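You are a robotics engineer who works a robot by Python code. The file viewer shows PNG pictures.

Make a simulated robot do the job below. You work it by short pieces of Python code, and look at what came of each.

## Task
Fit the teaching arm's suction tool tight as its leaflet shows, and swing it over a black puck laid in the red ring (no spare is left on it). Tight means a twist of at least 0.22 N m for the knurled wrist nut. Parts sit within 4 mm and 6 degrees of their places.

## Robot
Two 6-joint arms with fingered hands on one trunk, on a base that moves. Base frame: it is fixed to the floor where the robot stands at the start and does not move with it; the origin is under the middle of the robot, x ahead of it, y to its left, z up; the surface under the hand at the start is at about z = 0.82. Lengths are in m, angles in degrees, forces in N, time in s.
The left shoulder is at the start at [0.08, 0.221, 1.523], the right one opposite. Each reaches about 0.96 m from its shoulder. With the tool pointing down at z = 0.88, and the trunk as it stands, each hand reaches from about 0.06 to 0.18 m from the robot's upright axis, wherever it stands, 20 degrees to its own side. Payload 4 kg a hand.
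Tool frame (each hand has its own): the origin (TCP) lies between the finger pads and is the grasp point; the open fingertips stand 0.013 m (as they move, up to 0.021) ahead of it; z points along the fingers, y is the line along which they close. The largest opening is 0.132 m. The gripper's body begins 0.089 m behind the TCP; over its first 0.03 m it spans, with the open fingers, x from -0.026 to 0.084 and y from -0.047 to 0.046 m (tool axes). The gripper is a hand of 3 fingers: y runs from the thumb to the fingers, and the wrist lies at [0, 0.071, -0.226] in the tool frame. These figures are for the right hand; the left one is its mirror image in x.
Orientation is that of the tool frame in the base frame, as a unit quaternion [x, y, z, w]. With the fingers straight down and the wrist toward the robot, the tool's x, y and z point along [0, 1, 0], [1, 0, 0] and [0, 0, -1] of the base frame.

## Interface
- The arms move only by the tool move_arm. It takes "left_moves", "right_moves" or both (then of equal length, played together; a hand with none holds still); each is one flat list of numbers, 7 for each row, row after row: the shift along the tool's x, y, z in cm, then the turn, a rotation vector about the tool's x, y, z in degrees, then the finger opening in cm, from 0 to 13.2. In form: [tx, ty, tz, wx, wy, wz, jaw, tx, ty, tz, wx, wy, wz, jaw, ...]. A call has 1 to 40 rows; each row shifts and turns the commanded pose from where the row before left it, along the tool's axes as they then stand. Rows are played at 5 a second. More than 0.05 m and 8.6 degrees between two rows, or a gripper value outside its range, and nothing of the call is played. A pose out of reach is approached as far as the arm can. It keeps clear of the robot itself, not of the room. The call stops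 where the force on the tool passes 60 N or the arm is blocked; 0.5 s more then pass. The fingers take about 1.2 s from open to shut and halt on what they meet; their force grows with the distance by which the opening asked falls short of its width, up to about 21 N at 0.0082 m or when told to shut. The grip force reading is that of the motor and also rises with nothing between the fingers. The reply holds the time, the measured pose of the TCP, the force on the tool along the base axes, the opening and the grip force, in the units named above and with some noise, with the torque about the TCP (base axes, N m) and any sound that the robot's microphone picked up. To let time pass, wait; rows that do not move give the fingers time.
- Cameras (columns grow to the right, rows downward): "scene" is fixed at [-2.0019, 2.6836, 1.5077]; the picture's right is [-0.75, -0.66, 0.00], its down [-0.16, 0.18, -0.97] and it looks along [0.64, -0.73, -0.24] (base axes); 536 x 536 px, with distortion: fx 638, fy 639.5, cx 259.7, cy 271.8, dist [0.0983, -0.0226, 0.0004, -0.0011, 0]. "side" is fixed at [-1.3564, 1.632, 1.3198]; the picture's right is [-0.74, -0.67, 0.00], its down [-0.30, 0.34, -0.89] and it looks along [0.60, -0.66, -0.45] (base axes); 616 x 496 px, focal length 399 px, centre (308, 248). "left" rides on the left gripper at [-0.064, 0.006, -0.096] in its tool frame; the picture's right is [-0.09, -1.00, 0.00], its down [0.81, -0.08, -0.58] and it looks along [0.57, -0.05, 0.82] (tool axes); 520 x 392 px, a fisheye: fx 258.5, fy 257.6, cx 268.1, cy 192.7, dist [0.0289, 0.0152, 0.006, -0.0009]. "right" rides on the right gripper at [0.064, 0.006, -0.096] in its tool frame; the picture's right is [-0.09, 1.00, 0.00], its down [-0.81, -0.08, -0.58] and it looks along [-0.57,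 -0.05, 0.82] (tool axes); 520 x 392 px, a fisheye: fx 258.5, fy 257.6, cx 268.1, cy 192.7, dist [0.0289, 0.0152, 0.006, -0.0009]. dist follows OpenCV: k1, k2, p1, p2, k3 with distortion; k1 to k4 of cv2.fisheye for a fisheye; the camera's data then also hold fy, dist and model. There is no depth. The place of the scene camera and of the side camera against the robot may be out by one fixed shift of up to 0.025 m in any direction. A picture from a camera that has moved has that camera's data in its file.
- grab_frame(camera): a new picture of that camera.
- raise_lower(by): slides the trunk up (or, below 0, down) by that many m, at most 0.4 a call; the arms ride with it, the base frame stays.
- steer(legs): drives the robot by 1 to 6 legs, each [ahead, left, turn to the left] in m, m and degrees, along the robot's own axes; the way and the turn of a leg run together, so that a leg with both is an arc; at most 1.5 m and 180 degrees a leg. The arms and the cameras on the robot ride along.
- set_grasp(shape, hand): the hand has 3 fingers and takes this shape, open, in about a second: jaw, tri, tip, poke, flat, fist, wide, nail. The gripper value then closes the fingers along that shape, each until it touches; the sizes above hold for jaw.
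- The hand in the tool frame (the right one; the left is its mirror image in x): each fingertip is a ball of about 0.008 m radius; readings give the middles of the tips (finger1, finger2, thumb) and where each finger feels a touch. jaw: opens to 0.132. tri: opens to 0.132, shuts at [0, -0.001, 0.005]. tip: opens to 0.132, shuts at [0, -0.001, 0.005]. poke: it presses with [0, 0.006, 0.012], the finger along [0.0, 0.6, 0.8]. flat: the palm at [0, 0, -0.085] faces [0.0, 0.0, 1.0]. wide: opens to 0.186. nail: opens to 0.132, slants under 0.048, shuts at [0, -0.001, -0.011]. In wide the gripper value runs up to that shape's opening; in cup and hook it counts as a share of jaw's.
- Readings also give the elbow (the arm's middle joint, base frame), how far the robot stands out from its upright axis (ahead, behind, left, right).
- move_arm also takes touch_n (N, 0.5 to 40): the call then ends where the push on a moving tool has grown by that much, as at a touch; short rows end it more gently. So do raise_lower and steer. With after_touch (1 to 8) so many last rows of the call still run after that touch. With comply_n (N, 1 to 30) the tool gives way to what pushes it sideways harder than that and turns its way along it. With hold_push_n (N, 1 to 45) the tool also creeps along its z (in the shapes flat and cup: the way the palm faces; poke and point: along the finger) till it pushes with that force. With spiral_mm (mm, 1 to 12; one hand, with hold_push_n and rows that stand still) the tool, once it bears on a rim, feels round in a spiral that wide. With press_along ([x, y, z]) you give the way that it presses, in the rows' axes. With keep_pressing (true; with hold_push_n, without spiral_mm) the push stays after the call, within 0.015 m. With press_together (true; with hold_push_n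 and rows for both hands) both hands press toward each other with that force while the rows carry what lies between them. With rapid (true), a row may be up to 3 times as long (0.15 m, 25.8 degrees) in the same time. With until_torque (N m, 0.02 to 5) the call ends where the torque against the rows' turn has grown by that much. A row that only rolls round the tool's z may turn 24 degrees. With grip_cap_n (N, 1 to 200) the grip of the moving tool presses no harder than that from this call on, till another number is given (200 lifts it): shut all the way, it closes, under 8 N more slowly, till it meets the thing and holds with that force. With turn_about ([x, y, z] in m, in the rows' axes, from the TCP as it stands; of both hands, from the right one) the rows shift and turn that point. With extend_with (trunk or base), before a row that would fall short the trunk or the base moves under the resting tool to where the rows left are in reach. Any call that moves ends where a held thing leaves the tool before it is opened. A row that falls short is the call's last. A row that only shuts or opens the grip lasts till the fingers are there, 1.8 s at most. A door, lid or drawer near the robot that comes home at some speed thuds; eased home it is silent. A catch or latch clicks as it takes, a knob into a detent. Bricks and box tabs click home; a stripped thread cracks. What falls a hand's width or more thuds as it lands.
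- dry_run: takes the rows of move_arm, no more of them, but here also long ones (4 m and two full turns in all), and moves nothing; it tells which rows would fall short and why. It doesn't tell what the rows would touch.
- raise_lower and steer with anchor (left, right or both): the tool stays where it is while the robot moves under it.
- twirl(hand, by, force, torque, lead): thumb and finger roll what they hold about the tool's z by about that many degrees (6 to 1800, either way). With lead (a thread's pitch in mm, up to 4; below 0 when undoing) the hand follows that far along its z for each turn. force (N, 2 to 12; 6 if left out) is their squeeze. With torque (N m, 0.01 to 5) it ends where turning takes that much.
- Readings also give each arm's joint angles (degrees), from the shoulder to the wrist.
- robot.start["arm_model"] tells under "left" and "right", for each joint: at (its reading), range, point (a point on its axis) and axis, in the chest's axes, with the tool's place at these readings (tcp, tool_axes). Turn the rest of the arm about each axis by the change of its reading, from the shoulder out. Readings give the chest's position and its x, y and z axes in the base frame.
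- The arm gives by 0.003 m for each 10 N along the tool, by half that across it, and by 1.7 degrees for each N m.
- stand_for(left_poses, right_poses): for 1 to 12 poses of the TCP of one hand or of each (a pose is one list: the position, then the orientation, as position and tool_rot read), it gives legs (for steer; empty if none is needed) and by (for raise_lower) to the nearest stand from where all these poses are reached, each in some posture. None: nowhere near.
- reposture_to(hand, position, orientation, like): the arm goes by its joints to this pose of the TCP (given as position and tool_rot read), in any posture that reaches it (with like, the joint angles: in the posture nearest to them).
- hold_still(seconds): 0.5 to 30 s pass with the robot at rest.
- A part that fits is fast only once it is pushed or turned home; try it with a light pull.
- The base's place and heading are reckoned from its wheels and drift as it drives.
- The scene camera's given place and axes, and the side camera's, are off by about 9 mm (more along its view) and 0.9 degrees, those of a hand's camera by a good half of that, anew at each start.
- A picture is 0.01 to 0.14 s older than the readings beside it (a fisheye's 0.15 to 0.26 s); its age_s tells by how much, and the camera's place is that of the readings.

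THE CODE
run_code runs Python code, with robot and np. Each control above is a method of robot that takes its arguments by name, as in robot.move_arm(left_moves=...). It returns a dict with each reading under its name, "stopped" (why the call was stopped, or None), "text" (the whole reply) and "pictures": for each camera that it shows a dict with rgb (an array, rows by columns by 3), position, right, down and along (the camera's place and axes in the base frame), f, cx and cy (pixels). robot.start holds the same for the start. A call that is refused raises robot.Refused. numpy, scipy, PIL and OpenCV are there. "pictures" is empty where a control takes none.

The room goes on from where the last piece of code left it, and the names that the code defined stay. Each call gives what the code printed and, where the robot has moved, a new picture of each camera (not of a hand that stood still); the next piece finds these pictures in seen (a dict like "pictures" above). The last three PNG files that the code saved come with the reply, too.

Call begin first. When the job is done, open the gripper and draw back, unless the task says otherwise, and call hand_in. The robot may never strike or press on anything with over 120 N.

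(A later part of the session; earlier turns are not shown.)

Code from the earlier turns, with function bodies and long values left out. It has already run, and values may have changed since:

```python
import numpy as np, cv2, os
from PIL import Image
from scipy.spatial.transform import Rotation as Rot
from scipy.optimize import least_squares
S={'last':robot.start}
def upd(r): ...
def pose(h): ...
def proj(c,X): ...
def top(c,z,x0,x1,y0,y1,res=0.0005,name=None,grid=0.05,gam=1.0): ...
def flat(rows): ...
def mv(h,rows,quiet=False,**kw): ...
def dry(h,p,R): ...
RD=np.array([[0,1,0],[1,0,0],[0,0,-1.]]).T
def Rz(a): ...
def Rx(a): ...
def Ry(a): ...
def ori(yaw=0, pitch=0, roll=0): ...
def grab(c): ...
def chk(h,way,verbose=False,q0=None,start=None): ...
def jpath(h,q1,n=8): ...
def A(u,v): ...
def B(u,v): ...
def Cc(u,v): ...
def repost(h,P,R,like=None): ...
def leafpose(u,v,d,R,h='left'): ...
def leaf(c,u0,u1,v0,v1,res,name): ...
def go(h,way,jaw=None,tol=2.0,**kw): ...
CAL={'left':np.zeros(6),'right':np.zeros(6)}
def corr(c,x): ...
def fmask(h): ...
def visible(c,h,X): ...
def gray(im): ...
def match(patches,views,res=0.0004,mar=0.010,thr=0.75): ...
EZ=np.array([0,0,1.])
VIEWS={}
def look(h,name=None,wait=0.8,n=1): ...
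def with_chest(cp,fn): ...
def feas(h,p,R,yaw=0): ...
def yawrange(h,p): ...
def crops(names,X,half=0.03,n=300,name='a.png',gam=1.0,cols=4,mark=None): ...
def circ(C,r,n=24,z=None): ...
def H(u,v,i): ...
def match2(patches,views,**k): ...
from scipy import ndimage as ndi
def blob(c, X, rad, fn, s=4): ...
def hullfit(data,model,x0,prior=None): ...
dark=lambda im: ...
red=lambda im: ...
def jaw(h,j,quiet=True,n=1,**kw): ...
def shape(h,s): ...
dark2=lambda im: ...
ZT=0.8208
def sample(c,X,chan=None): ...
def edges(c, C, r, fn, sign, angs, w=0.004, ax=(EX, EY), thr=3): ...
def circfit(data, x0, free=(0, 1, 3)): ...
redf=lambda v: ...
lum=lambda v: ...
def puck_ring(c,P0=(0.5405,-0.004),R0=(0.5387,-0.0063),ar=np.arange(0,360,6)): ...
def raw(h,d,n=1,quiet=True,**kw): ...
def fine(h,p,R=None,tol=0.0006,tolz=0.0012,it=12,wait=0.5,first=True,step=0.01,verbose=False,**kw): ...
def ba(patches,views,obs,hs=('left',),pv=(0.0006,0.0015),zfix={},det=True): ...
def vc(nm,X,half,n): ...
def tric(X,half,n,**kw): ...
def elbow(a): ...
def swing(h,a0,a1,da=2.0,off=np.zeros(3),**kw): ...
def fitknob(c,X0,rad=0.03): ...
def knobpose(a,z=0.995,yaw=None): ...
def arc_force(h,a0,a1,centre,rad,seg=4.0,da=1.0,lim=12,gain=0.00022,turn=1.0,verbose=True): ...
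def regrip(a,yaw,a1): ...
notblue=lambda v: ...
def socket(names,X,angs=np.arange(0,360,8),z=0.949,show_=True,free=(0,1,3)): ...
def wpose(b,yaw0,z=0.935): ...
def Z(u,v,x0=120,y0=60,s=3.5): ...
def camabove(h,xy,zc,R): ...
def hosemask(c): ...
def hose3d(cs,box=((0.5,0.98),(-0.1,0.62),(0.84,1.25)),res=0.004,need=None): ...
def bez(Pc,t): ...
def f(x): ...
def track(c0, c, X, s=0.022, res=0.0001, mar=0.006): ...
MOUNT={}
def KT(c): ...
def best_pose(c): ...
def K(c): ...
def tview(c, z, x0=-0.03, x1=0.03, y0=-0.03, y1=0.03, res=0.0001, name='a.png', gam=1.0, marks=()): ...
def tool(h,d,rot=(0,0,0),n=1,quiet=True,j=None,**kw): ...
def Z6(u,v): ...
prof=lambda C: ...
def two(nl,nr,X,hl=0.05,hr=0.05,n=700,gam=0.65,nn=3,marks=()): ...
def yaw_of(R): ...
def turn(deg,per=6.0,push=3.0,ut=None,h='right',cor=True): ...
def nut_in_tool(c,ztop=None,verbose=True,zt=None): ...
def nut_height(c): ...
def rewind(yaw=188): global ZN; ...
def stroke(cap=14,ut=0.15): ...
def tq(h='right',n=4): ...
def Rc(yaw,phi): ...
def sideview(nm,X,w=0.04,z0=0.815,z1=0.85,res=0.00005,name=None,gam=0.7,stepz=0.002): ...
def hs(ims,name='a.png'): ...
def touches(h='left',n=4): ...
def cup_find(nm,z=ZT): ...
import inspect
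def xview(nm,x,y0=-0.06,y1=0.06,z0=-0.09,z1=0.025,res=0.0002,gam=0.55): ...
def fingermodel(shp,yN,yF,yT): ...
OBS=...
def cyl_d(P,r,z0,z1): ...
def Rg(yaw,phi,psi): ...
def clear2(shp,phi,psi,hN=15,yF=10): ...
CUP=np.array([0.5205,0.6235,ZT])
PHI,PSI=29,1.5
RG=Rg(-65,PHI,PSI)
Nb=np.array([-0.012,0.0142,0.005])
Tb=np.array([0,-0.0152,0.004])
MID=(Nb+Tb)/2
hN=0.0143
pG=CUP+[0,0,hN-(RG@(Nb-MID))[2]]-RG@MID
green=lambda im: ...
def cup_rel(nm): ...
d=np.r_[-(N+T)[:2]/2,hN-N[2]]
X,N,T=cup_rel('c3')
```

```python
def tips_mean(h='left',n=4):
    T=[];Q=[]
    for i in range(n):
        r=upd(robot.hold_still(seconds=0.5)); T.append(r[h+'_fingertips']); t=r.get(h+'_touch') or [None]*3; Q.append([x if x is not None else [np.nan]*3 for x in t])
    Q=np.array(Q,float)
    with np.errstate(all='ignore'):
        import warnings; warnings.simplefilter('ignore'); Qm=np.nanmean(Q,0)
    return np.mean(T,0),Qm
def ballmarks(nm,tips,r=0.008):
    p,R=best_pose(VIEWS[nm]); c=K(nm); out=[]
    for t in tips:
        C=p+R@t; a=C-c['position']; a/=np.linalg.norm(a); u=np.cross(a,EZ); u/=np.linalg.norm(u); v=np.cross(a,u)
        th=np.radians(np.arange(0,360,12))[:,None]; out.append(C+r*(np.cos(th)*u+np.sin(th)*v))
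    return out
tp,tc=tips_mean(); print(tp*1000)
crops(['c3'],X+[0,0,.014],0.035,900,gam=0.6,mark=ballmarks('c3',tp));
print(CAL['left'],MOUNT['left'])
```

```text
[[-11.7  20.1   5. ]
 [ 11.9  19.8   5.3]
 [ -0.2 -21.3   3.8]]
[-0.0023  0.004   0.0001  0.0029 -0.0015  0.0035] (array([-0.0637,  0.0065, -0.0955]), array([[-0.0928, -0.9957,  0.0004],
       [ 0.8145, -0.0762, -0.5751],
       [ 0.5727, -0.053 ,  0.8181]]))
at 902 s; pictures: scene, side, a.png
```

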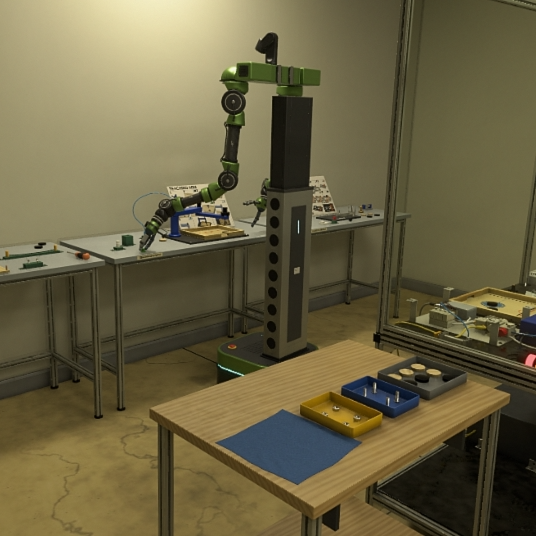

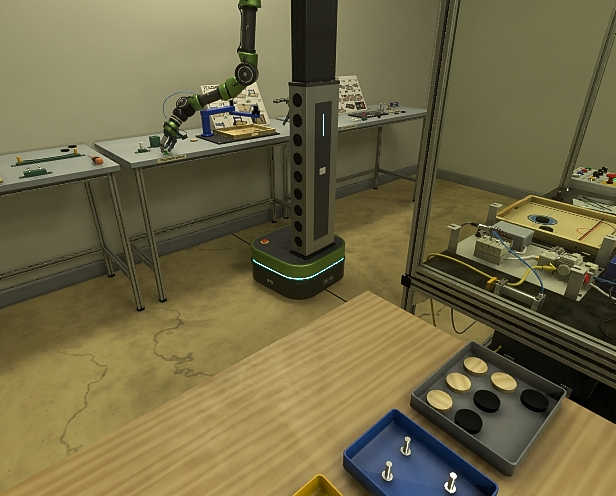

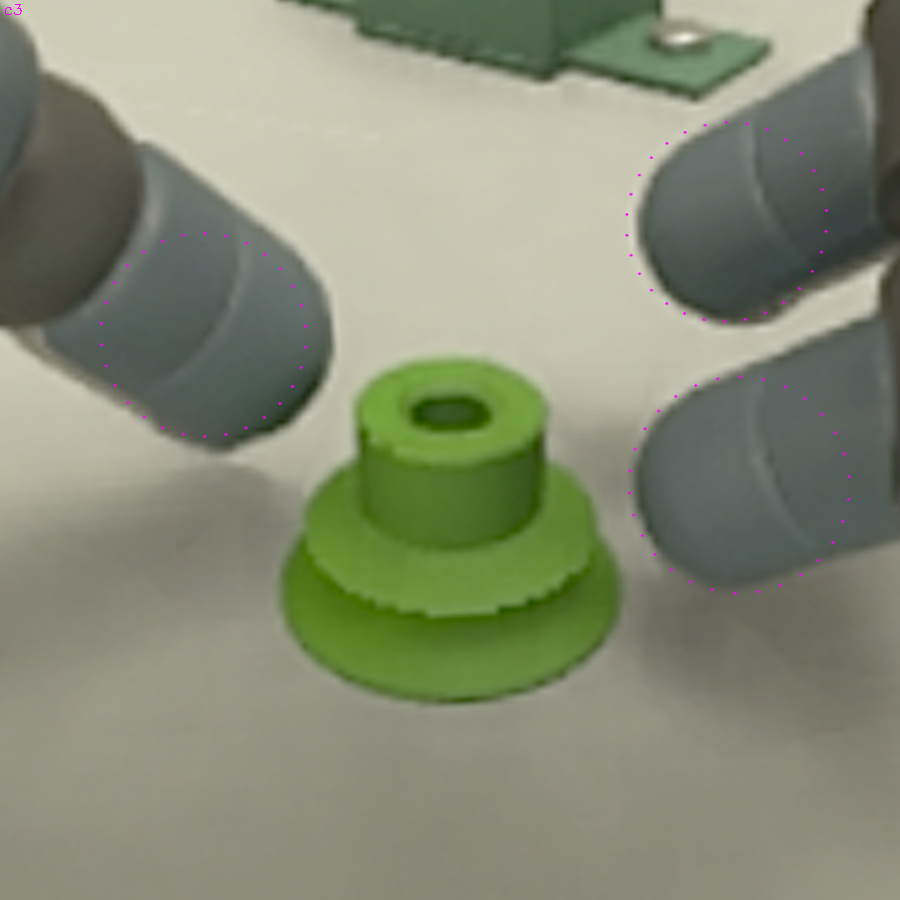

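```python
Rw=pose('left')[1]; yh=Rw[:,1].copy(); yh[2]=0; yh/=np.linalg.norm(yh); fw=np.array([-yh[1],yh[0],0]); fw*=np.sign(fw@Rw[:,0]); print(yh,fw)
raw('left',-0.002*yh+[0,0,-0.0004],n=1); jaw('left',1.9,n=2)
look('left','c4',n=3); X,N,T=cup_rel('c4')
r=jaw('left',0.0,n=8,grip_cap_n=2,quiet=False)
tp,tc=tips_mean(n=2); look('left','c5',n=3,wait=0); print(tp*1000,tc*1000,S['last']['left_opening'],S['last']['left_grip_force'])
p,R=best_pose(VIEWS['c5']); print('tips w',((p+tp@R.T-X)*1000).round(1),'touch w',((p+tc@R.T-X)*1000).round(1))
crops(['c4','c5'],X+[0,0,.014],0.03,600,gam=0.6,mark=[circ(X+[0,0,0.0005],0.014),circ(X+[0,0,0.018],0.0075)]);
```

```text
[ 0.4198 -0.9076  0.    ] [0.9076 0.4198 0.    ]
cup [0.5201 0.624  0.8202] [0.11] N [  1.9 -14.7  14.2] T [-1.5 16.3 20. ] mid [ 0.2  0.8 17.1]
t=906.7 stopped=None
 left p=[0.5239, 0.6262, 0.8437] q=[0.944, 0.212, 0.251, -0.039] F=[0.7, 0.6, 0.7] T=[-0.03, -0.02, 0.03] open=0.0075 grip=1.9 J=[40.9, -1.9, 0.0, 72.1, -46.4, -42.7, -67.4]
 extra: {'left_mean force': [0.11, -0.17, 0.42], 'left_touch': [[-0.0108, 0.0068, 0.0072], None, [-0.003, -0.0069, 0.0043]], 'right_mean force': [-0.19, -0.01, -0.21], "left joints allow a turn about the tool's z of": [210.0, -360.0]}
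[[-12.2  13.1   5.5]
 [ 12.4   7.    5.2]
 [  0.6 -13.7   4.2]] [[-10.8    7.     6.75]
 [   nan    nan    nan]
 [ -2.85  -6.75   5.  ]] 0.0075 2.3
tips w [[  1.5 -13.7  13.8]
 [ 18.1   1.2  25.9]
 [ -0.3  15.3  20.4]] touch w [[ 0.6 -7.4 13.2]
 [ nan  nan  nan]
 [ 0.3  7.8 18.2]]
at 908 s; pictures: scene, left, side, a.png
```

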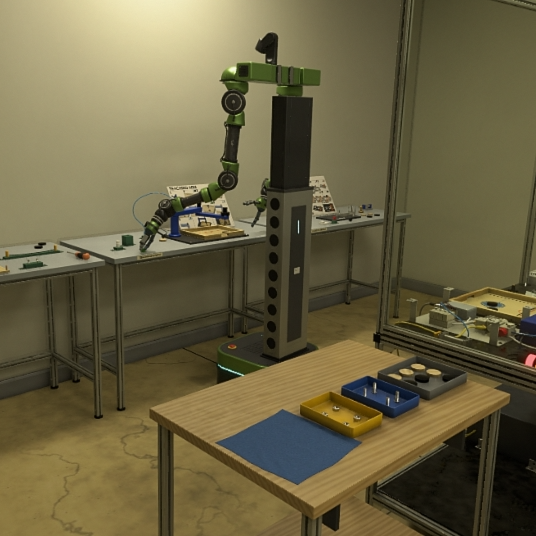

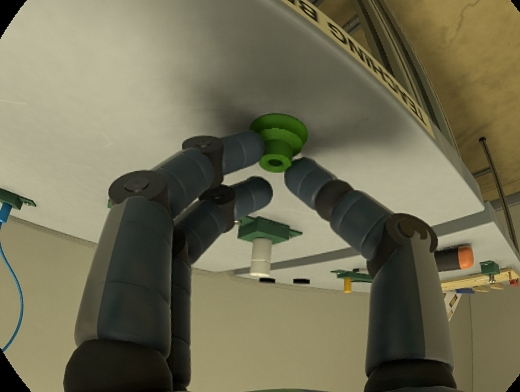

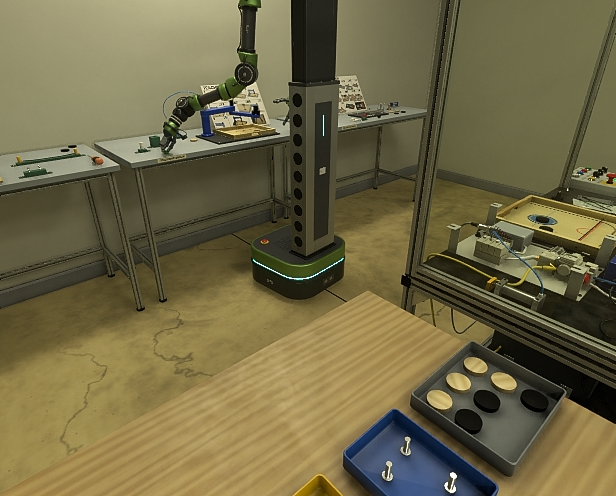

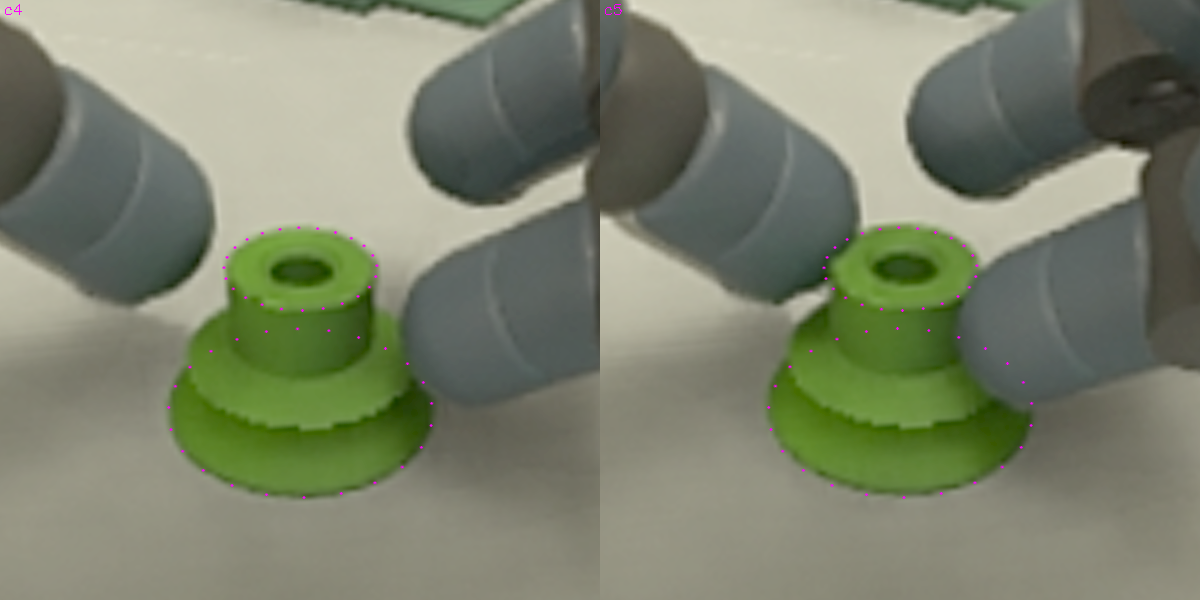

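```python
def gstate(nm,n=3,wait=0.8):
    look('left',nm,n=n,wait=wait); r=S['last']; tp=np.array(r['left_fingertips']); t=r.get('left_touch') or [None]*3
    tc=np.array([x if x is not None else [np.nan]*3 for x in t],float)
    print(nm,'open',r['left_opening'],'grip',r['left_grip_force'],'F',r.get('left_mean force'),'\n tips',(tp*1000).round(1).tolist(),'\n touch',(tc*1000).round(1).tolist())
    return tp,tc
jaw('left',1.9,n=3); gstate('c6'); X,N,T=cup_rel('c6')
jaw('left',1.3,n=3,grip_cap_n=200); gstate('c7')
jaw('left',0.9,n=3); gstate('c8')
crops(['c6','c7','c8'],X+[0,0,.014],0.03,450,gam=0.6,mark=[circ(X+[0,0,0.0005],0.014),circ(X+[0,0,0.018],0.0075)]);
```

```text
c6 open 0.0196 grip 0.0 F [0.11, -0.04, -0.13] 
 tips [[-11.6, 18.2, 5.0], [11.7, 18.5, 4.8], [0.4, -19.2, 3.6]] 
 touch [[nan, nan, nan], [nan, nan, nan], [nan, nan, nan]]
cup [0.5199 0.6237 0.8202] [0.17] N [  2.1 -14.4  14.2] T [-1.3 16.6 20. ] mid [ 0.4  1.1 17.1]
c7 open 0.0107 grip 0.4 F [0.19, -0.17, 0.58] 
 tips [[-12.1, 14.5, 5.1], [11.7, 13.1, 5.3], [0.2, -13.3, 4.1]] 
 touch [[-10.3, 7.0, 6.1], [nan, nan, nan], [-3.0, -5.8, 6.4]]
c8 open 0.0101 grip 3.8 F [0.22, -0.17, 1.0] 
 tips [[-12.1, 14.5, 5.1], [11.9, 10.0, 3.5], [-0.4, -10.6, 3.0]] 
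 touch [[-10.4, 9.6, 7.9], [nan, nan, nan], [-3.0, -5.2, 4.6]]
at 914 s; pictures: scene, side, a.png
```

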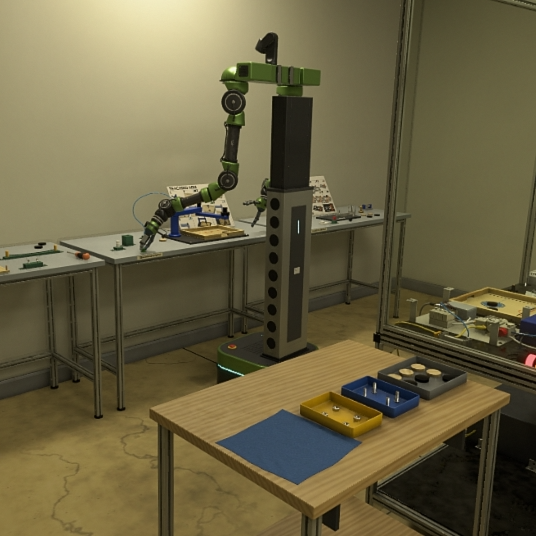

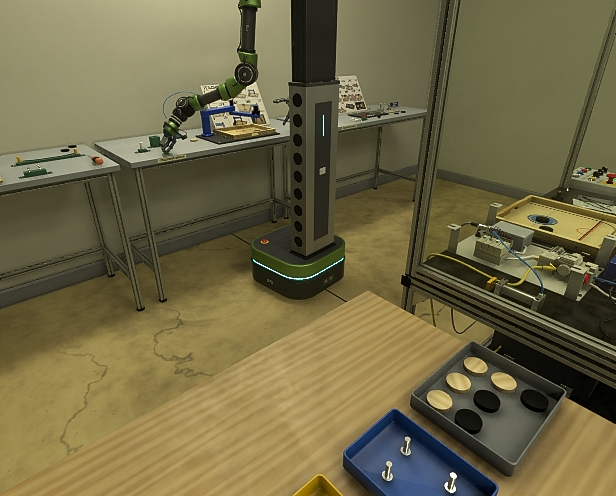

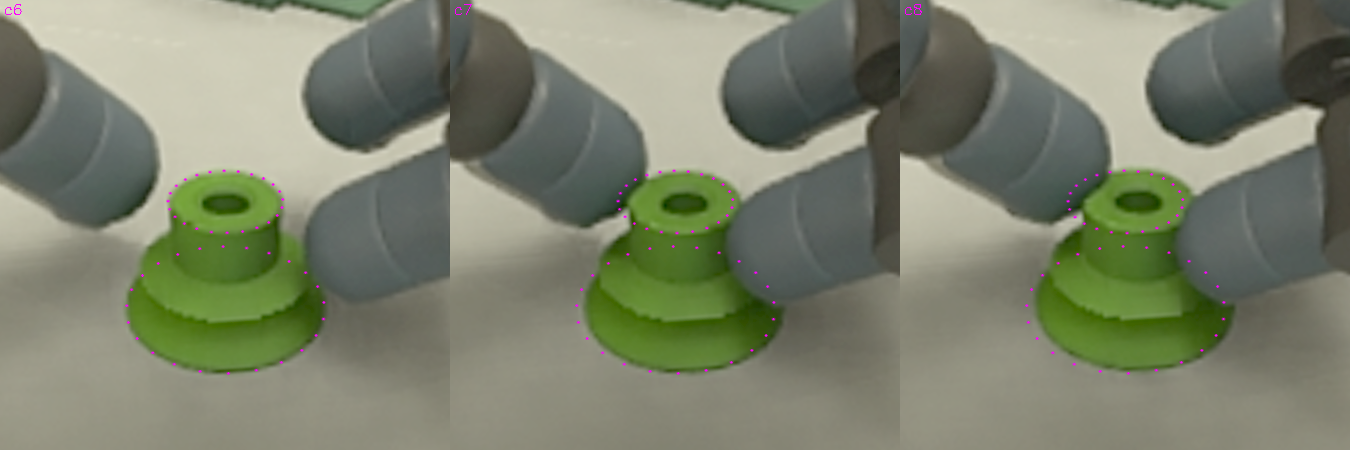

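```python
def cup_pose(nm,x0,show_=True,name='a.png',half=0.022,n=600,ret=False):
    # 5-dof fit: foot centre and tilt from edge points of the skirt's near rim, the top face's rim and the hole
    c=K(nm); x=np.array(x0,float)
    def frame(x): 
        Rr=Rot.from_rotvec([x[3],x[4],0]).as_matrix(); return Rr
    a=c['position']-x[:3]; az=np.degrees(np.arctan2(a[1],a[0]))
    def ring(x,h,r,angs):
        t=np.radians(az+np.array(angs)); return x[:3]+np.c_[r*np.cos(t),r*np.sin(t),np.full(len(t),h)]@frame(x).T
    im=c['rgb'].astype(np.float32); G=(im[...,1]-im[...,2])/(im[...,1]+15)*100; Lm=im[...,1]
    specs=[(0.0003,0.014,np.arange(-95,56,6),G,-1),(0.018,0.0073,np.arange(130,231,10),G,-1),(0.018,0.0073,np.arange(-50,41,10),Lm,-1),(0.0072,0.0117,np.arange(-60,41,8),Lm,-1)]
    for it in range(4):
        data=[]
        for h,r,an,I,sg in specs:
            u=proj(c,ring(x,h,r,an)); t=proj(c,ring(x,h,r,an+1))-u; nrm=np.c_[t[:,1],-t[:,0]]; nrm/=np.linalg.norm(nrm,axis=1,keepdims=True)
            o=proj(c,ring(x,h,r*1.05,an))-u; nrm*=np.sign((nrm*o).sum(1))[:,None]
            w=4 if it==0 else 2.5; s=np.arange(-w,w+.01,0.1); P=u[:,None]+s[None,:,None]*nrm[:,None]
            v=ndi.map_coordinates(ndi.gaussian_filter(I,0.6),[P[...,1],P[...,0]],order=3); g=np.gradient(v,axis=1)*sg; k=g.argmax(1)
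            data.append((h,r,an,u+s[k][:,None]*nrm,nrm))
        def f(y): return np.concatenate([((proj(c,ring(y,h,r,an))-q)*nr).sum(1) for h,r,an,q,nr in data])
        s_=least_squares(f,x,loss='soft_l1',f_scale=0.3,x_scale=[.001]*3+[.03]*2); x=s_.x
    e=np.sqrt(np.mean(f(x)**2)); ax=frame(x)[:,2]; top_=x[:3]+0.018*ax; p,R=best_pose(VIEWS[nm])
    print(nm,'foot',x[:3].round(4),'top',top_.round(4),'axis tilt deg',np.degrees(ax[:2]).round(1),'e %.2f'%e,'| tool top',(R.T@(top_-p)*1000).round(1),'axis',(R.T@ax).round(3))
    marks=[ring(x,h,r,np.arange(0,360,12)) for h,r in((0.0003,0.014),(0.018,0.0073),(0.0072,0.0117))]
    img=crops([nm],x[:3]+0.010*ax,half,n,name if show_ else None,gam=0.6,mark=marks)
    return (x,img) if ret else x
raw('left',[0,0,0.003],n=3); gstate('c9',n=5)
ims=[]
for nm in('c6','c8','c9'):
    x,im=cup_pose(nm,[*X[:2],X[2]+(0.003 if nm=='c9' else 0),0,0],show_=False,n=450,ret=True); ims.append(im)
hs(ims,'a.png')
```

```text
c9 open 0.0105 grip 3.7 F [-0.08, -0.03, -0.62] 
 tips [[-11.3, 13.9, 4.7], [11.9, 10.0, 3.5], [-0.4, -11.8, 3.4]] 
 touch [[-9.8, 7.6, 5.9], [nan, nan, nan], [-2.9, -5.7, 6.1]]
c6 foot [0.5208 0.6243 0.8195] top [0.5208 0.6241 0.8375] axis tilt deg [-0.  -0.6] e 0.19 | tool top [-5.9  0.3  4.4] axis [ 0.485  0.042 -0.874]
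c8 foot [0.5218 0.6233 0.8196] top [0.5217 0.6226 0.8376] axis tilt deg [-0.3 -2.3] e 0.24 | tool top [-5.8  2.   4.7] axis [ 0.47   0.067 -0.88 ]
c9 foot [0.5199 0.6245 0.8218] top [0.5206 0.6241 0.8398] axis tilt deg [ 2.1 -1.3] e 0.24 | tool top [-6.4  1.6  4.6] axis [ 0.509  0.068 -0.858]
at 916 s; pictures: scene, side, a.png
```

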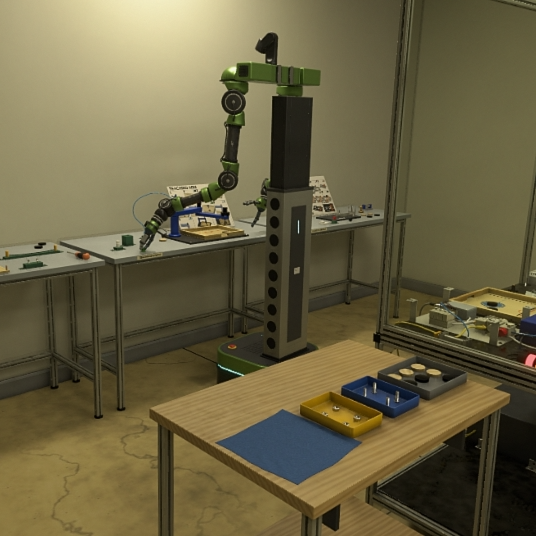

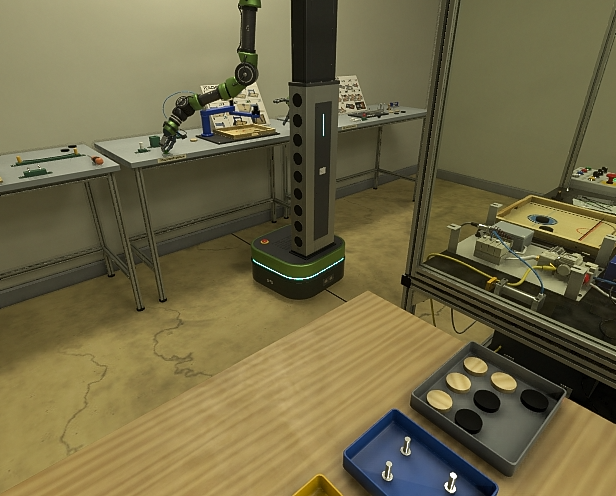

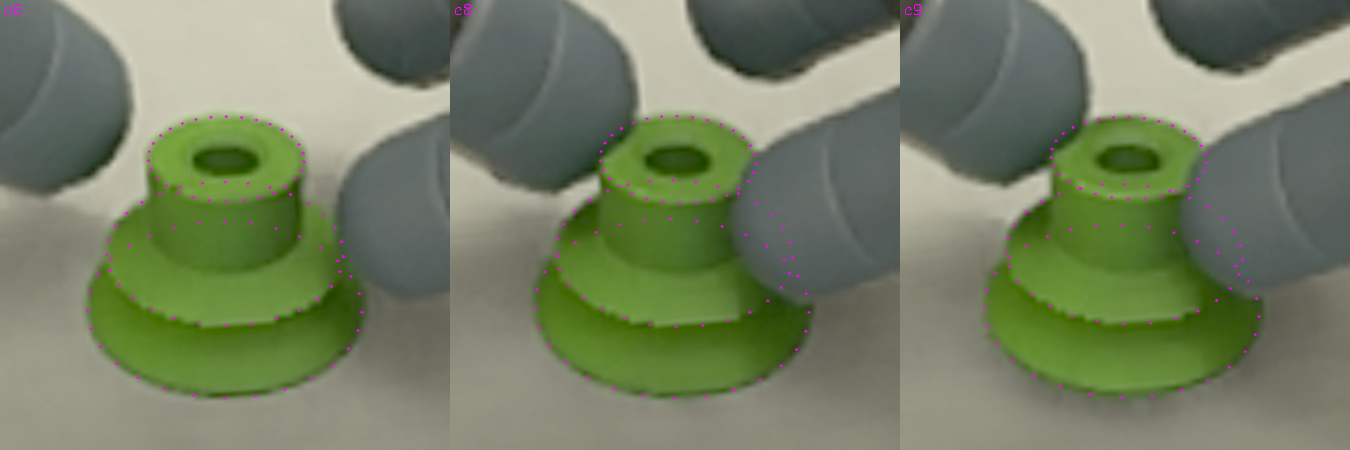

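```python
upd(robot.hold_still(seconds=15)); gstate('c10',n=5,wait=0)
x10,i1=cup_pose('c10',x,show_=False,n=450,ret=True)
jaw('left',0.55,n=4); gstate('c11',n=5)
x11,i2=cup_pose('c11',x10,show_=False,n=450,ret=True)
upd(robot.hold_still(seconds=8)); gstate('c12',n=5,wait=0)
x12,i3=cup_pose('c12',x11,show_=False,n=450,ret=True)
hs([i1,i2,i3],'a.png')
```

```text
c10 open 0.0093 grip 0.7 F [0.03, -0.17, 0.53] 
 tips [[-11.9, 13.3, 5.9], [12.3, 13.3, 5.6], [0.9, -11.7, 4.1]] 
 touch [[-9.6, 5.8, 6.3], [nan, nan, nan], [-4.6, -7.2, 7.7]]
c10 foot [0.5206 0.6249 0.8198] top [0.5206 0.6256 0.8378] axis tilt deg [-0.   2.1] e 0.27 | tool top [-6.8  0.1  7. ] axis [ 0.503 -0.003 -0.864]
c11 open 0.0084 grip 3.4 F [-0.04, 0.27, 1.48] 
 tips [[-11.9, 12.3, 4.6], [11.8, 10.1, 4.9], [0.0, -9.6, 4.0]] 
 touch [[-10.0, 6.6, 5.8], [nan, nan, nan], [-4.7, -7.0, 8.0]]
c11 foot [0.5198 0.6245 0.8199] top [0.5199 0.625  0.8379] axis tilt deg [0.2 1.6] e 0.46 | tool top [-7.1  0.1  7.1] axis [ 0.504  0.006 -0.864]
c12 open 0.0084 grip 3.1 F [0.0, -0.26, 1.34] 
 tips [[-11.9, 12.3, 4.6], [11.8, 10.1, 4.9], [0.0, -9.6, 4.0]] 
 touch [[-10.2, 5.5, 6.8], [nan, nan, nan], [-3.9, -7.5, 8.0]]
c12 foot [0.5198 0.6245 0.8199] top [0.5198 0.625  0.8379] axis tilt deg [0.1 1.6] e 0.47 | tool top [-7.1  0.1  7.1] axis [ 0.501  0.006 -0.865]
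at 941 s; pictures: scene, side, a.png
```

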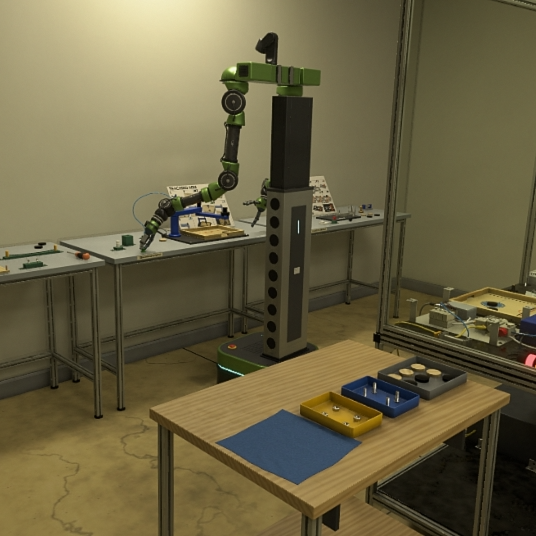

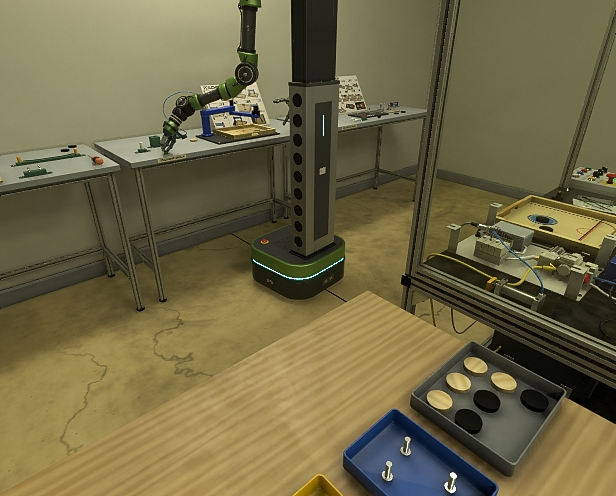

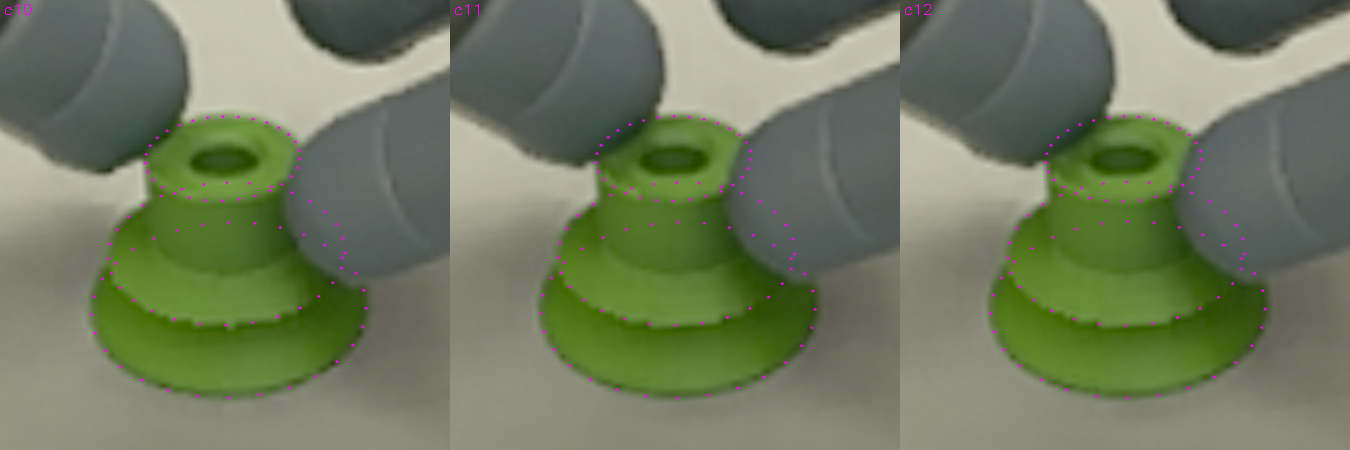

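```python
jaw('left',1.3,n=2); jaw('left',3.4,n=3)
look('left','c13',n=3); X,N,T=cup_rel('c13'); CUP=np.r_[X[:2],ZT]
raw('left',[0,0,0.10],n=5)
ims=[];ims2=[]
for s in ['jaw','wide','flat','poke']:
    r=shape('left',s); look('left','g_'+s,n=2); print(s,S['last']['left_opening'],S['last']['left_fingertips'])
    ims.append(VIEWS['g_'+s]['rgb'])
Image.fromarray(np.vstack([np.hstack(ims[:2]),np.hstack(ims[2:])])).save('a.png')
hs([xview('g_'+s,-0.012,0.0,0.125,-0.1,0.035,res=0.0003) for s in('jaw','wide','flat')],'b.png')
shape('left','jaw');
```

```text
cup [0.5196 0.625  0.82  ] [0.15] N [  1.9 -14.4  16.9] T [-1.5 16.6 22.7] mid [ 0.2  1.1 19.8]
jaw 0.132 [[-0.0124, 0.074, 0.0049], [0.0117, 0.0735, 0.0059], [-0.0002, -0.0751, 0.0048]]
wide 0.1855 [[-0.0119, 0.1009, -0.0125], [0.0122, 0.102, -0.013], [0.0001, -0.1027, -0.0143]]
flat 0.0 [[-0.0125, 0.0242, 0.0164], [0.0114, 0.0234, 0.0153], [0.0003, 0.022, 0.0016]]
poke 0.0 [[-0.0122, 0.0142, -0.0224], [0.012, 0.0144, -0.0216], [-0.0003, 0.0271, -0.014]]
at 953 s; pictures: scene, left, side, a.png, b.png
```

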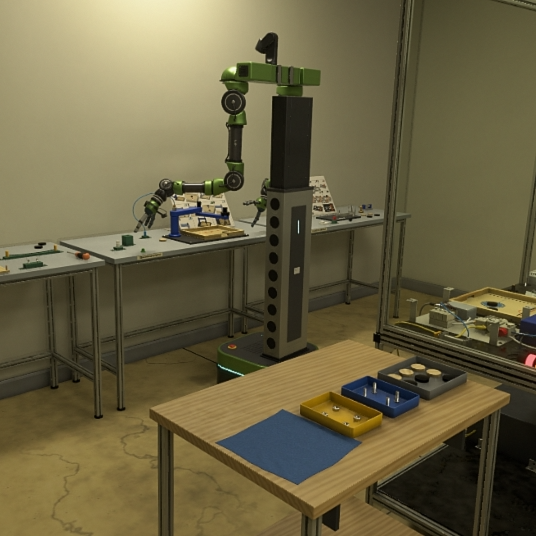

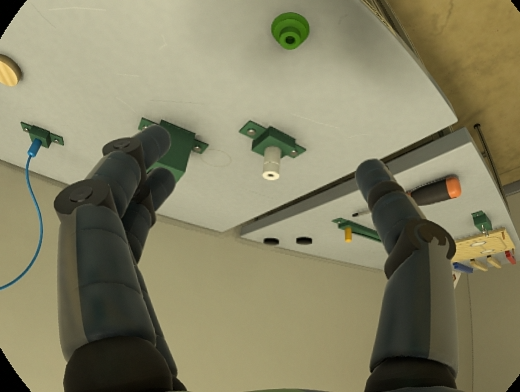

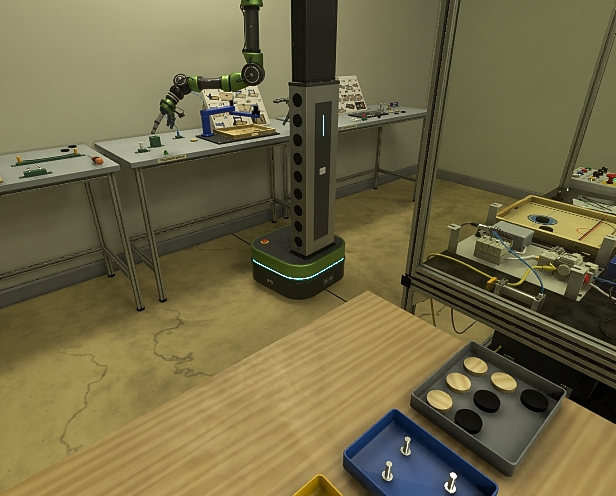

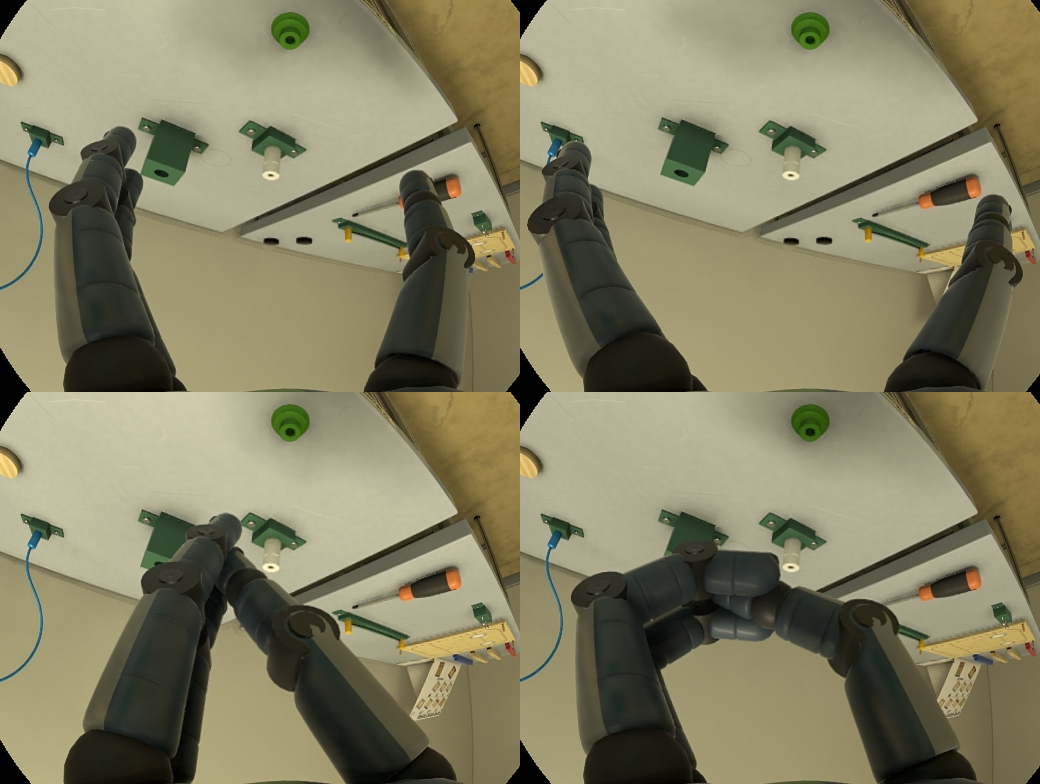

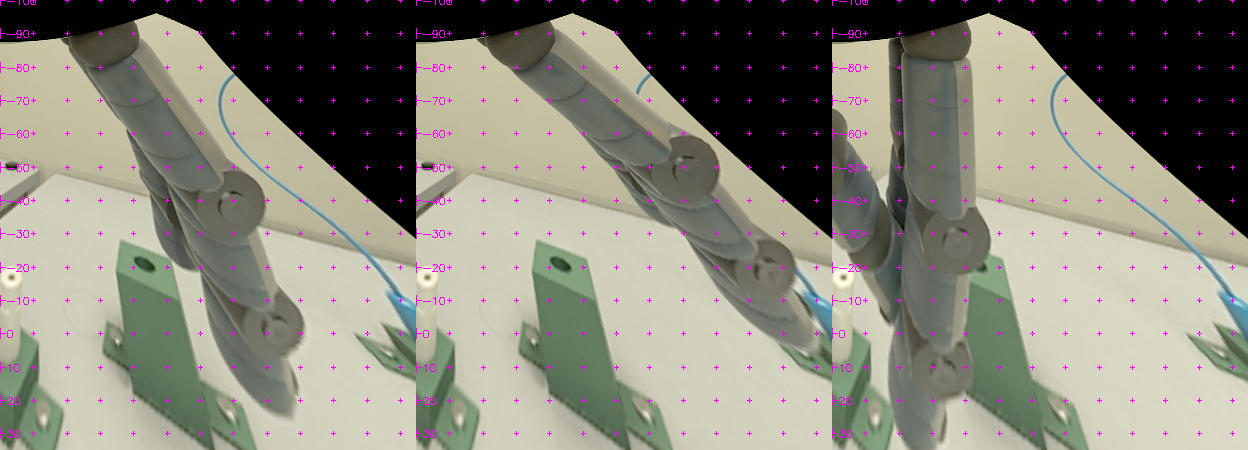

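```python
def clear3(phi,psi,hP=15,yN=12,D=30.5):
    R=Rg(-90,phi,psi)
    from scipy.optimize import brentq
    f=lambda y:np.linalg.norm((R@np.array([12,2*y,1]))[:2])-D
    y=brentq(f,5,25); P,rad,nms=fingermodel('jaw',yN,y,y)
    F=np.array([12,y,5]);T=np.array([0,-y,4]); W=(P-(F+T)/2)@R.T; dT=(R@(T-F))[2]; W[:,2]+=hP
    out={}
    for zb in(862,869,873):
        Q=W+[0,0,zb]
        for nm,r,z0,z1 in OBS:
            d=cyl_d(Q,r,z0,z1)-rad; i=d.argmin(); k=nm+'/'+nms[i]; out[k]=min(out.get(k,99),d[i])
    N=W[0]; gap=np.hypot(np.hypot(*N[:2])-11.75,N[2]-7)-8
    return dT,y,N,gap,sorted([(round(v,1),k) for k,v in out.items()])[:5]
for phi in(18,21,23,25,28):
    for psi in(-4,-6,-8,-10):
        dT,y,N,gap,o=clear3(phi,psi); print(phi,psi,'dT %.1f y %.1f N %s gap %.1f'%(dT,y,N.round(1),gap),[(float(a),b) for a,b in o])
k=K('s0'); top(k,0.853,0.42,0.60,-0.10,0.12,0.0003,'a.png');
```

```text
18 -4 dT -0.8 y 14.0 N [-17.  -11.5   8.1] gap 0.8 [(-4.1, 'tube/palm'), (0.7, 'knurl/palm'), (1.1, 'collar/Fd'), (4.7, 'barb/Fd'), (4.8, 'knurl/Tp')]
18 -6 dT 0.2 y 14.0 N [-17.  -11.3   7.7] gap 0.7 [(-3.5, 'tube/palm'), (1.1, 'knurl/palm'), (1.2, 'collar/Td'), (3.0, 'knurl/Tp'), (3.6, 'house/Tm')]
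18 -8 dT 1.2 y 14.0 N [-17.  -11.    7.4] gap 0.5 [(-4.1, 'tube/palm'), (1.0, 'knurl/palm'), (1.1, 'collar/Td'), (1.3, 'knurl/Tp'), (2.2, 'house/Tm')]
18 -10 dT 2.2 y 14.1 N [-17.  -10.8   7. ] gap 0.3 [(-3.5, 'tube/palm'), (-0.3, 'knurl/Tp'), (0.8, 'house/Tm'), (1.0, 'collar/Td'), (2.3, 'house/Tp')]
21 -4 dT -1.4 y 14.0 N [-16.6 -11.5   7.3] gap 0.5 [(0.8, 'tube/palm'), (1.0, 'collar/Fd'), (1.9, 'knurl/palm'), (4.7, 'barb/Fd'), (4.8, 'stem/Fd')]
21 -6 dT -0.4 y 14.0 N [-16.6 -11.2   6.9] gap 0.3 [(1.1, 'tube/palm'), (1.2, 'collar/Fd'), (1.7, 'knurl/palm'), (4.6, 'house/Tm'), (4.8, 'barb/Fd')]
21 -8 dT 0.6 y 14.0 N [-16.6 -10.9   6.5] gap 0.2 [(0.8, 'tube/palm'), (1.2, 'collar/Td'), (1.7, 'knurl/palm'), (3.2, 'house/Tm'), (4.3, 'knurl/Tp')]
21 -10 dT 1.6 y 14.0 N [-16.6 -10.6   6.1] gap 0.0 [(1.0, 'collar/Td'), (1.1, 'tube/palm'), (1.4, 'knurl/palm'), (1.9, 'house/Tm'), (2.8, 'knurl/Tp')]
23 -4 dT -1.8 y 14.0 N [-16.4 -11.4   6.7] gap 0.2 [(1.0, 'collar/Fd'), (1.5, 'knurl/palm'), (4.0, 'tube/palm'), (4.7, 'barb/Fd'), (4.7, 'stem/Fd')]
23 -6 dT -0.8 y 14.0 N [-16.4 -11.2   6.3] gap 0.1 [(1.1, 'collar/Fd'), (1.4, 'knurl/palm'), (4.2, 'tube/palm'), (4.8, 'barb/Fd'), (5.0, 'stem/Fd')]
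23 -8 dT 0.2 y 14.0 N [-16.4 -10.8   5.9] gap -0.0 [(1.2, 'collar/Td'), (1.8, 'knurl/palm'), (4.0, 'house/Tm'), (4.0, 'tube/palm'), (4.8, 'barb/Fd')]
23 -10 dT 1.2 y 14.0 N [-16.4 -10.5   5.5] gap -0.2 [(1.1, 'collar/Td'), (1.6, 'knurl/palm'), (2.6, 'house/Tm'), (4.2, 'tube/palm'), (4.6, 'knurl/Tp')]
25 -4 dT -2.2 y 14.1 N [-16.1 -11.4   6.1] gap 0.0 [(1.0, 'collar/Fd'), (2.2, 'knurl/palm'), (4.6, 'stem/Fd'), (4.8, 'barb/Fd'), (7.1, 'tube/palm')]
25 -6 dT -1.2 y 14.0 N [-16.1 -11.1   5.7] gap -0.1 [(1.1, 'collar/Fd'), (2.3, 'knurl/palm'), (4.8, 'barb/Fd'), (4.9, 'stem/Fd'), (6.1, 'house/Tm')]
25 -8 dT -0.2 y 14.0 N [-16.1 -10.8   5.3] gap -0.2 [(1.2, 'collar/Fd'), (2.7, 'knurl/palm'), (4.7, 'house/Tm'), (4.8, 'barb/Fd'), (5.2, 'stem/Fd')]
25 -10 dT 0.8 y 14.0 N [-16.1 -10.4   5. ] gap -0.3 [(1.1, 'collar/Td'), (2.7, 'knurl/palm'), (3.4, 'house/Tm'), (4.7, 'barb/Fd'), (4.7, 'barb/Td')]
28 -4 dT -2.8 y 14.1 N [-15.7 -11.4   5.3] gap -0.2 [(0.9, 'collar/Fd'), (3.1, 'knurl/palm'), (4.5, 'stem/Fd'), (4.8, 'barb/Fd'), (8.5, 'house/Fm')]
28 -6 dT -1.8 y 14.0 N [-15.7 -11.    4.9] gap -0.3 [(1.0, 'collar/Fd'), (2.9, 'knurl/palm'), (4.7, 'stem/Fd'), (4.8, 'barb/Fd'), (7.2, 'house/Tm')]
28 -8 dT -0.8 y 14.0 N [-15.7 -10.6   4.5] gap -0.4 [(1.1, 'collar/Fd'), (3.0, 'knurl/palm'), (4.8, 'barb/Fd'), (5.0, 'stem/Fd'), (5.9, 'house/Tm')]
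28 -10 dT 0.2 y 14.0 N [-15.7 -10.3   4.2] gap -0.5 [(1.2, 'collar/Td'), (3.1, 'knurl/palm'), (4.6, 'house/Tm'), (4.8, 'barb/Fd'), (4.8, 'barb/Td')]
at 953 s; pictures: a.png
```

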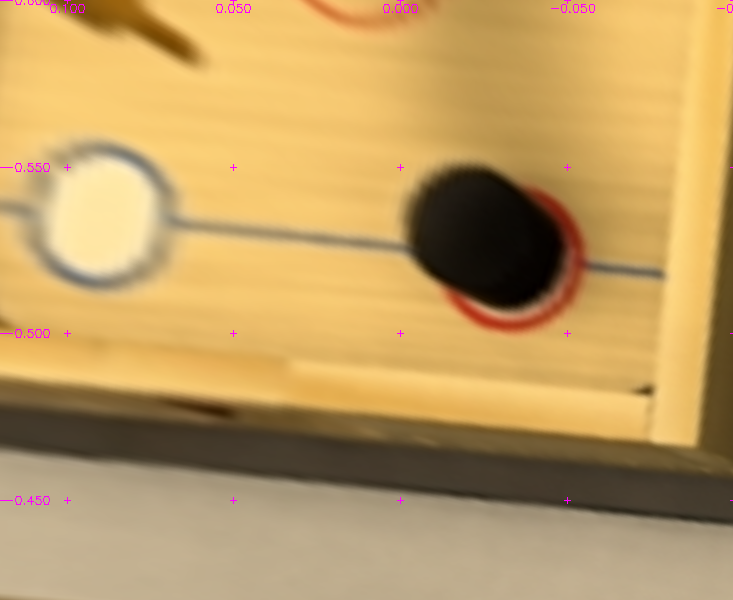

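```python
Fb=np.array([0.012,0.0143,0.005]); Tb=np.array([0,-0.0139,0.004])
MIDF=np.array([0.006,0.0007,0.0045])   # where the neck's axis should pass (camera-calibrated tool coords)
def cup_err(nm,x0,hP):
    x=cup_pose(nm,x0,show_=False); p,R=best_pose(VIEWS[nm]); ax=Rot.from_rotvec([x[3],x[4],0]).apply(EZ)
    d=x[:3]+hP*ax-(p+R@MIDF); print('  move hand by',(d*1000).round(1)); return x,d
RG=Rg(-65,11,-3); print(RG@(Fb-Tb), (RG@(np.array([-0.012,0.013,0.005])-MIDF)))
pG=CUP+[0,0,0.0158]-RG@MIDF
go('left',(pG+[0,0,0.03],RG),jaw=3.4,quiet=True)
go('left',(pG+[0,0,0.003],RG),step=0.008,quiet=True)
look('left','d0',n=4); x,d=cup_err('d0',[*CUP,0,0],0.0158)
crops(['d0'],x[:3]+[0,0,.01],0.035,600,gam=0.6);
```

```text
[ 0.0228 -0.0205 -0.0002] [-0.0108 -0.0184 -0.0046]
d0 foot [0.521  0.6252 0.8184] top [0.5208 0.6251 0.8364] axis tilt deg [-0.7 -0.2] e 0.21 | tool top [6.1 4.4 7.5] axis [ 0.175 -0.053 -0.983]
  move hand by [ 2.1 -2.9 -5.4]
at 956 s; pictures: scene, left, side, a.png
```

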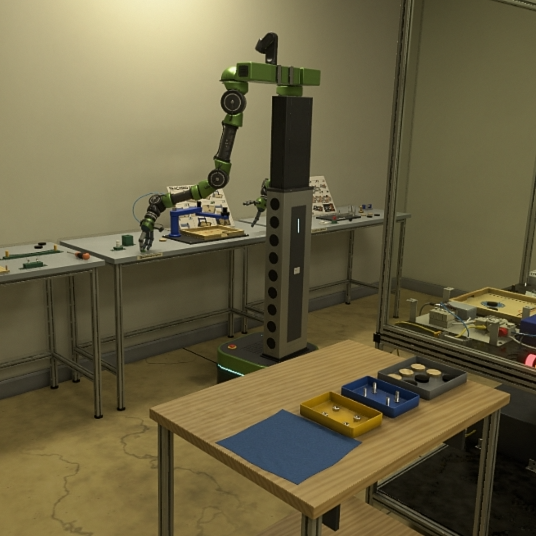

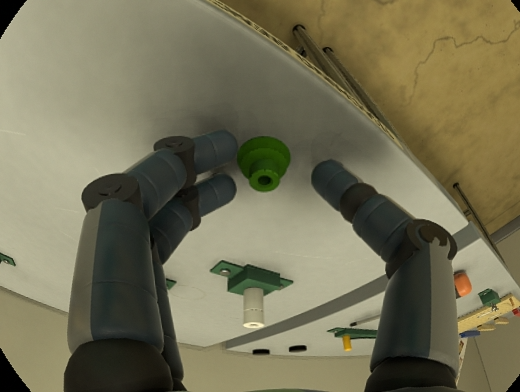

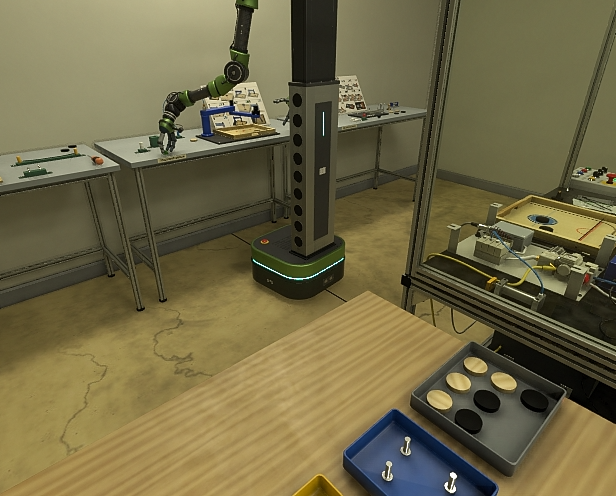

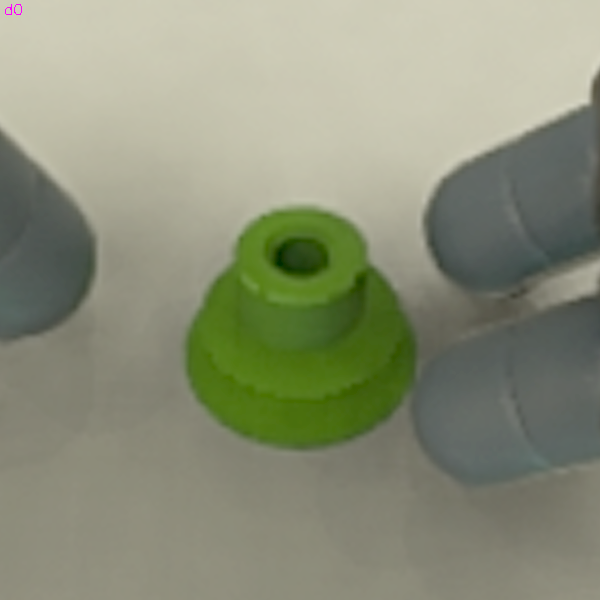

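```python
raw('left',[0.0015,-0.0031,-0.0037],n=3); jaw('left',2.4,n=2)
look('left','d1',n=4); x,d=cup_err('d1',x,0.0158); print(best_pose(VIEWS['d1'])[0],pG,S['last'].get('left_touch'),S['last']['left_mean force'])
crops(['d1'],x[:3]+[0,0,.01],0.035,600,gam=0.6);
```

```text
d1 foot [0.521  0.6261 0.8192] top [0.521  0.6259 0.8372] axis tilt deg [-0.2 -0.6] e 0.55 | tool top [6.3 1.6 4.2] axis [ 0.182 -0.042 -0.982]
  move hand by [ 0.6 -0.8 -1.9]
[0.514  0.6244 0.8402] [0.5133 0.6226 0.8399] None [0.22, 0.01, -0.29]
at 959 s; pictures: scene, left, side, a.png
```

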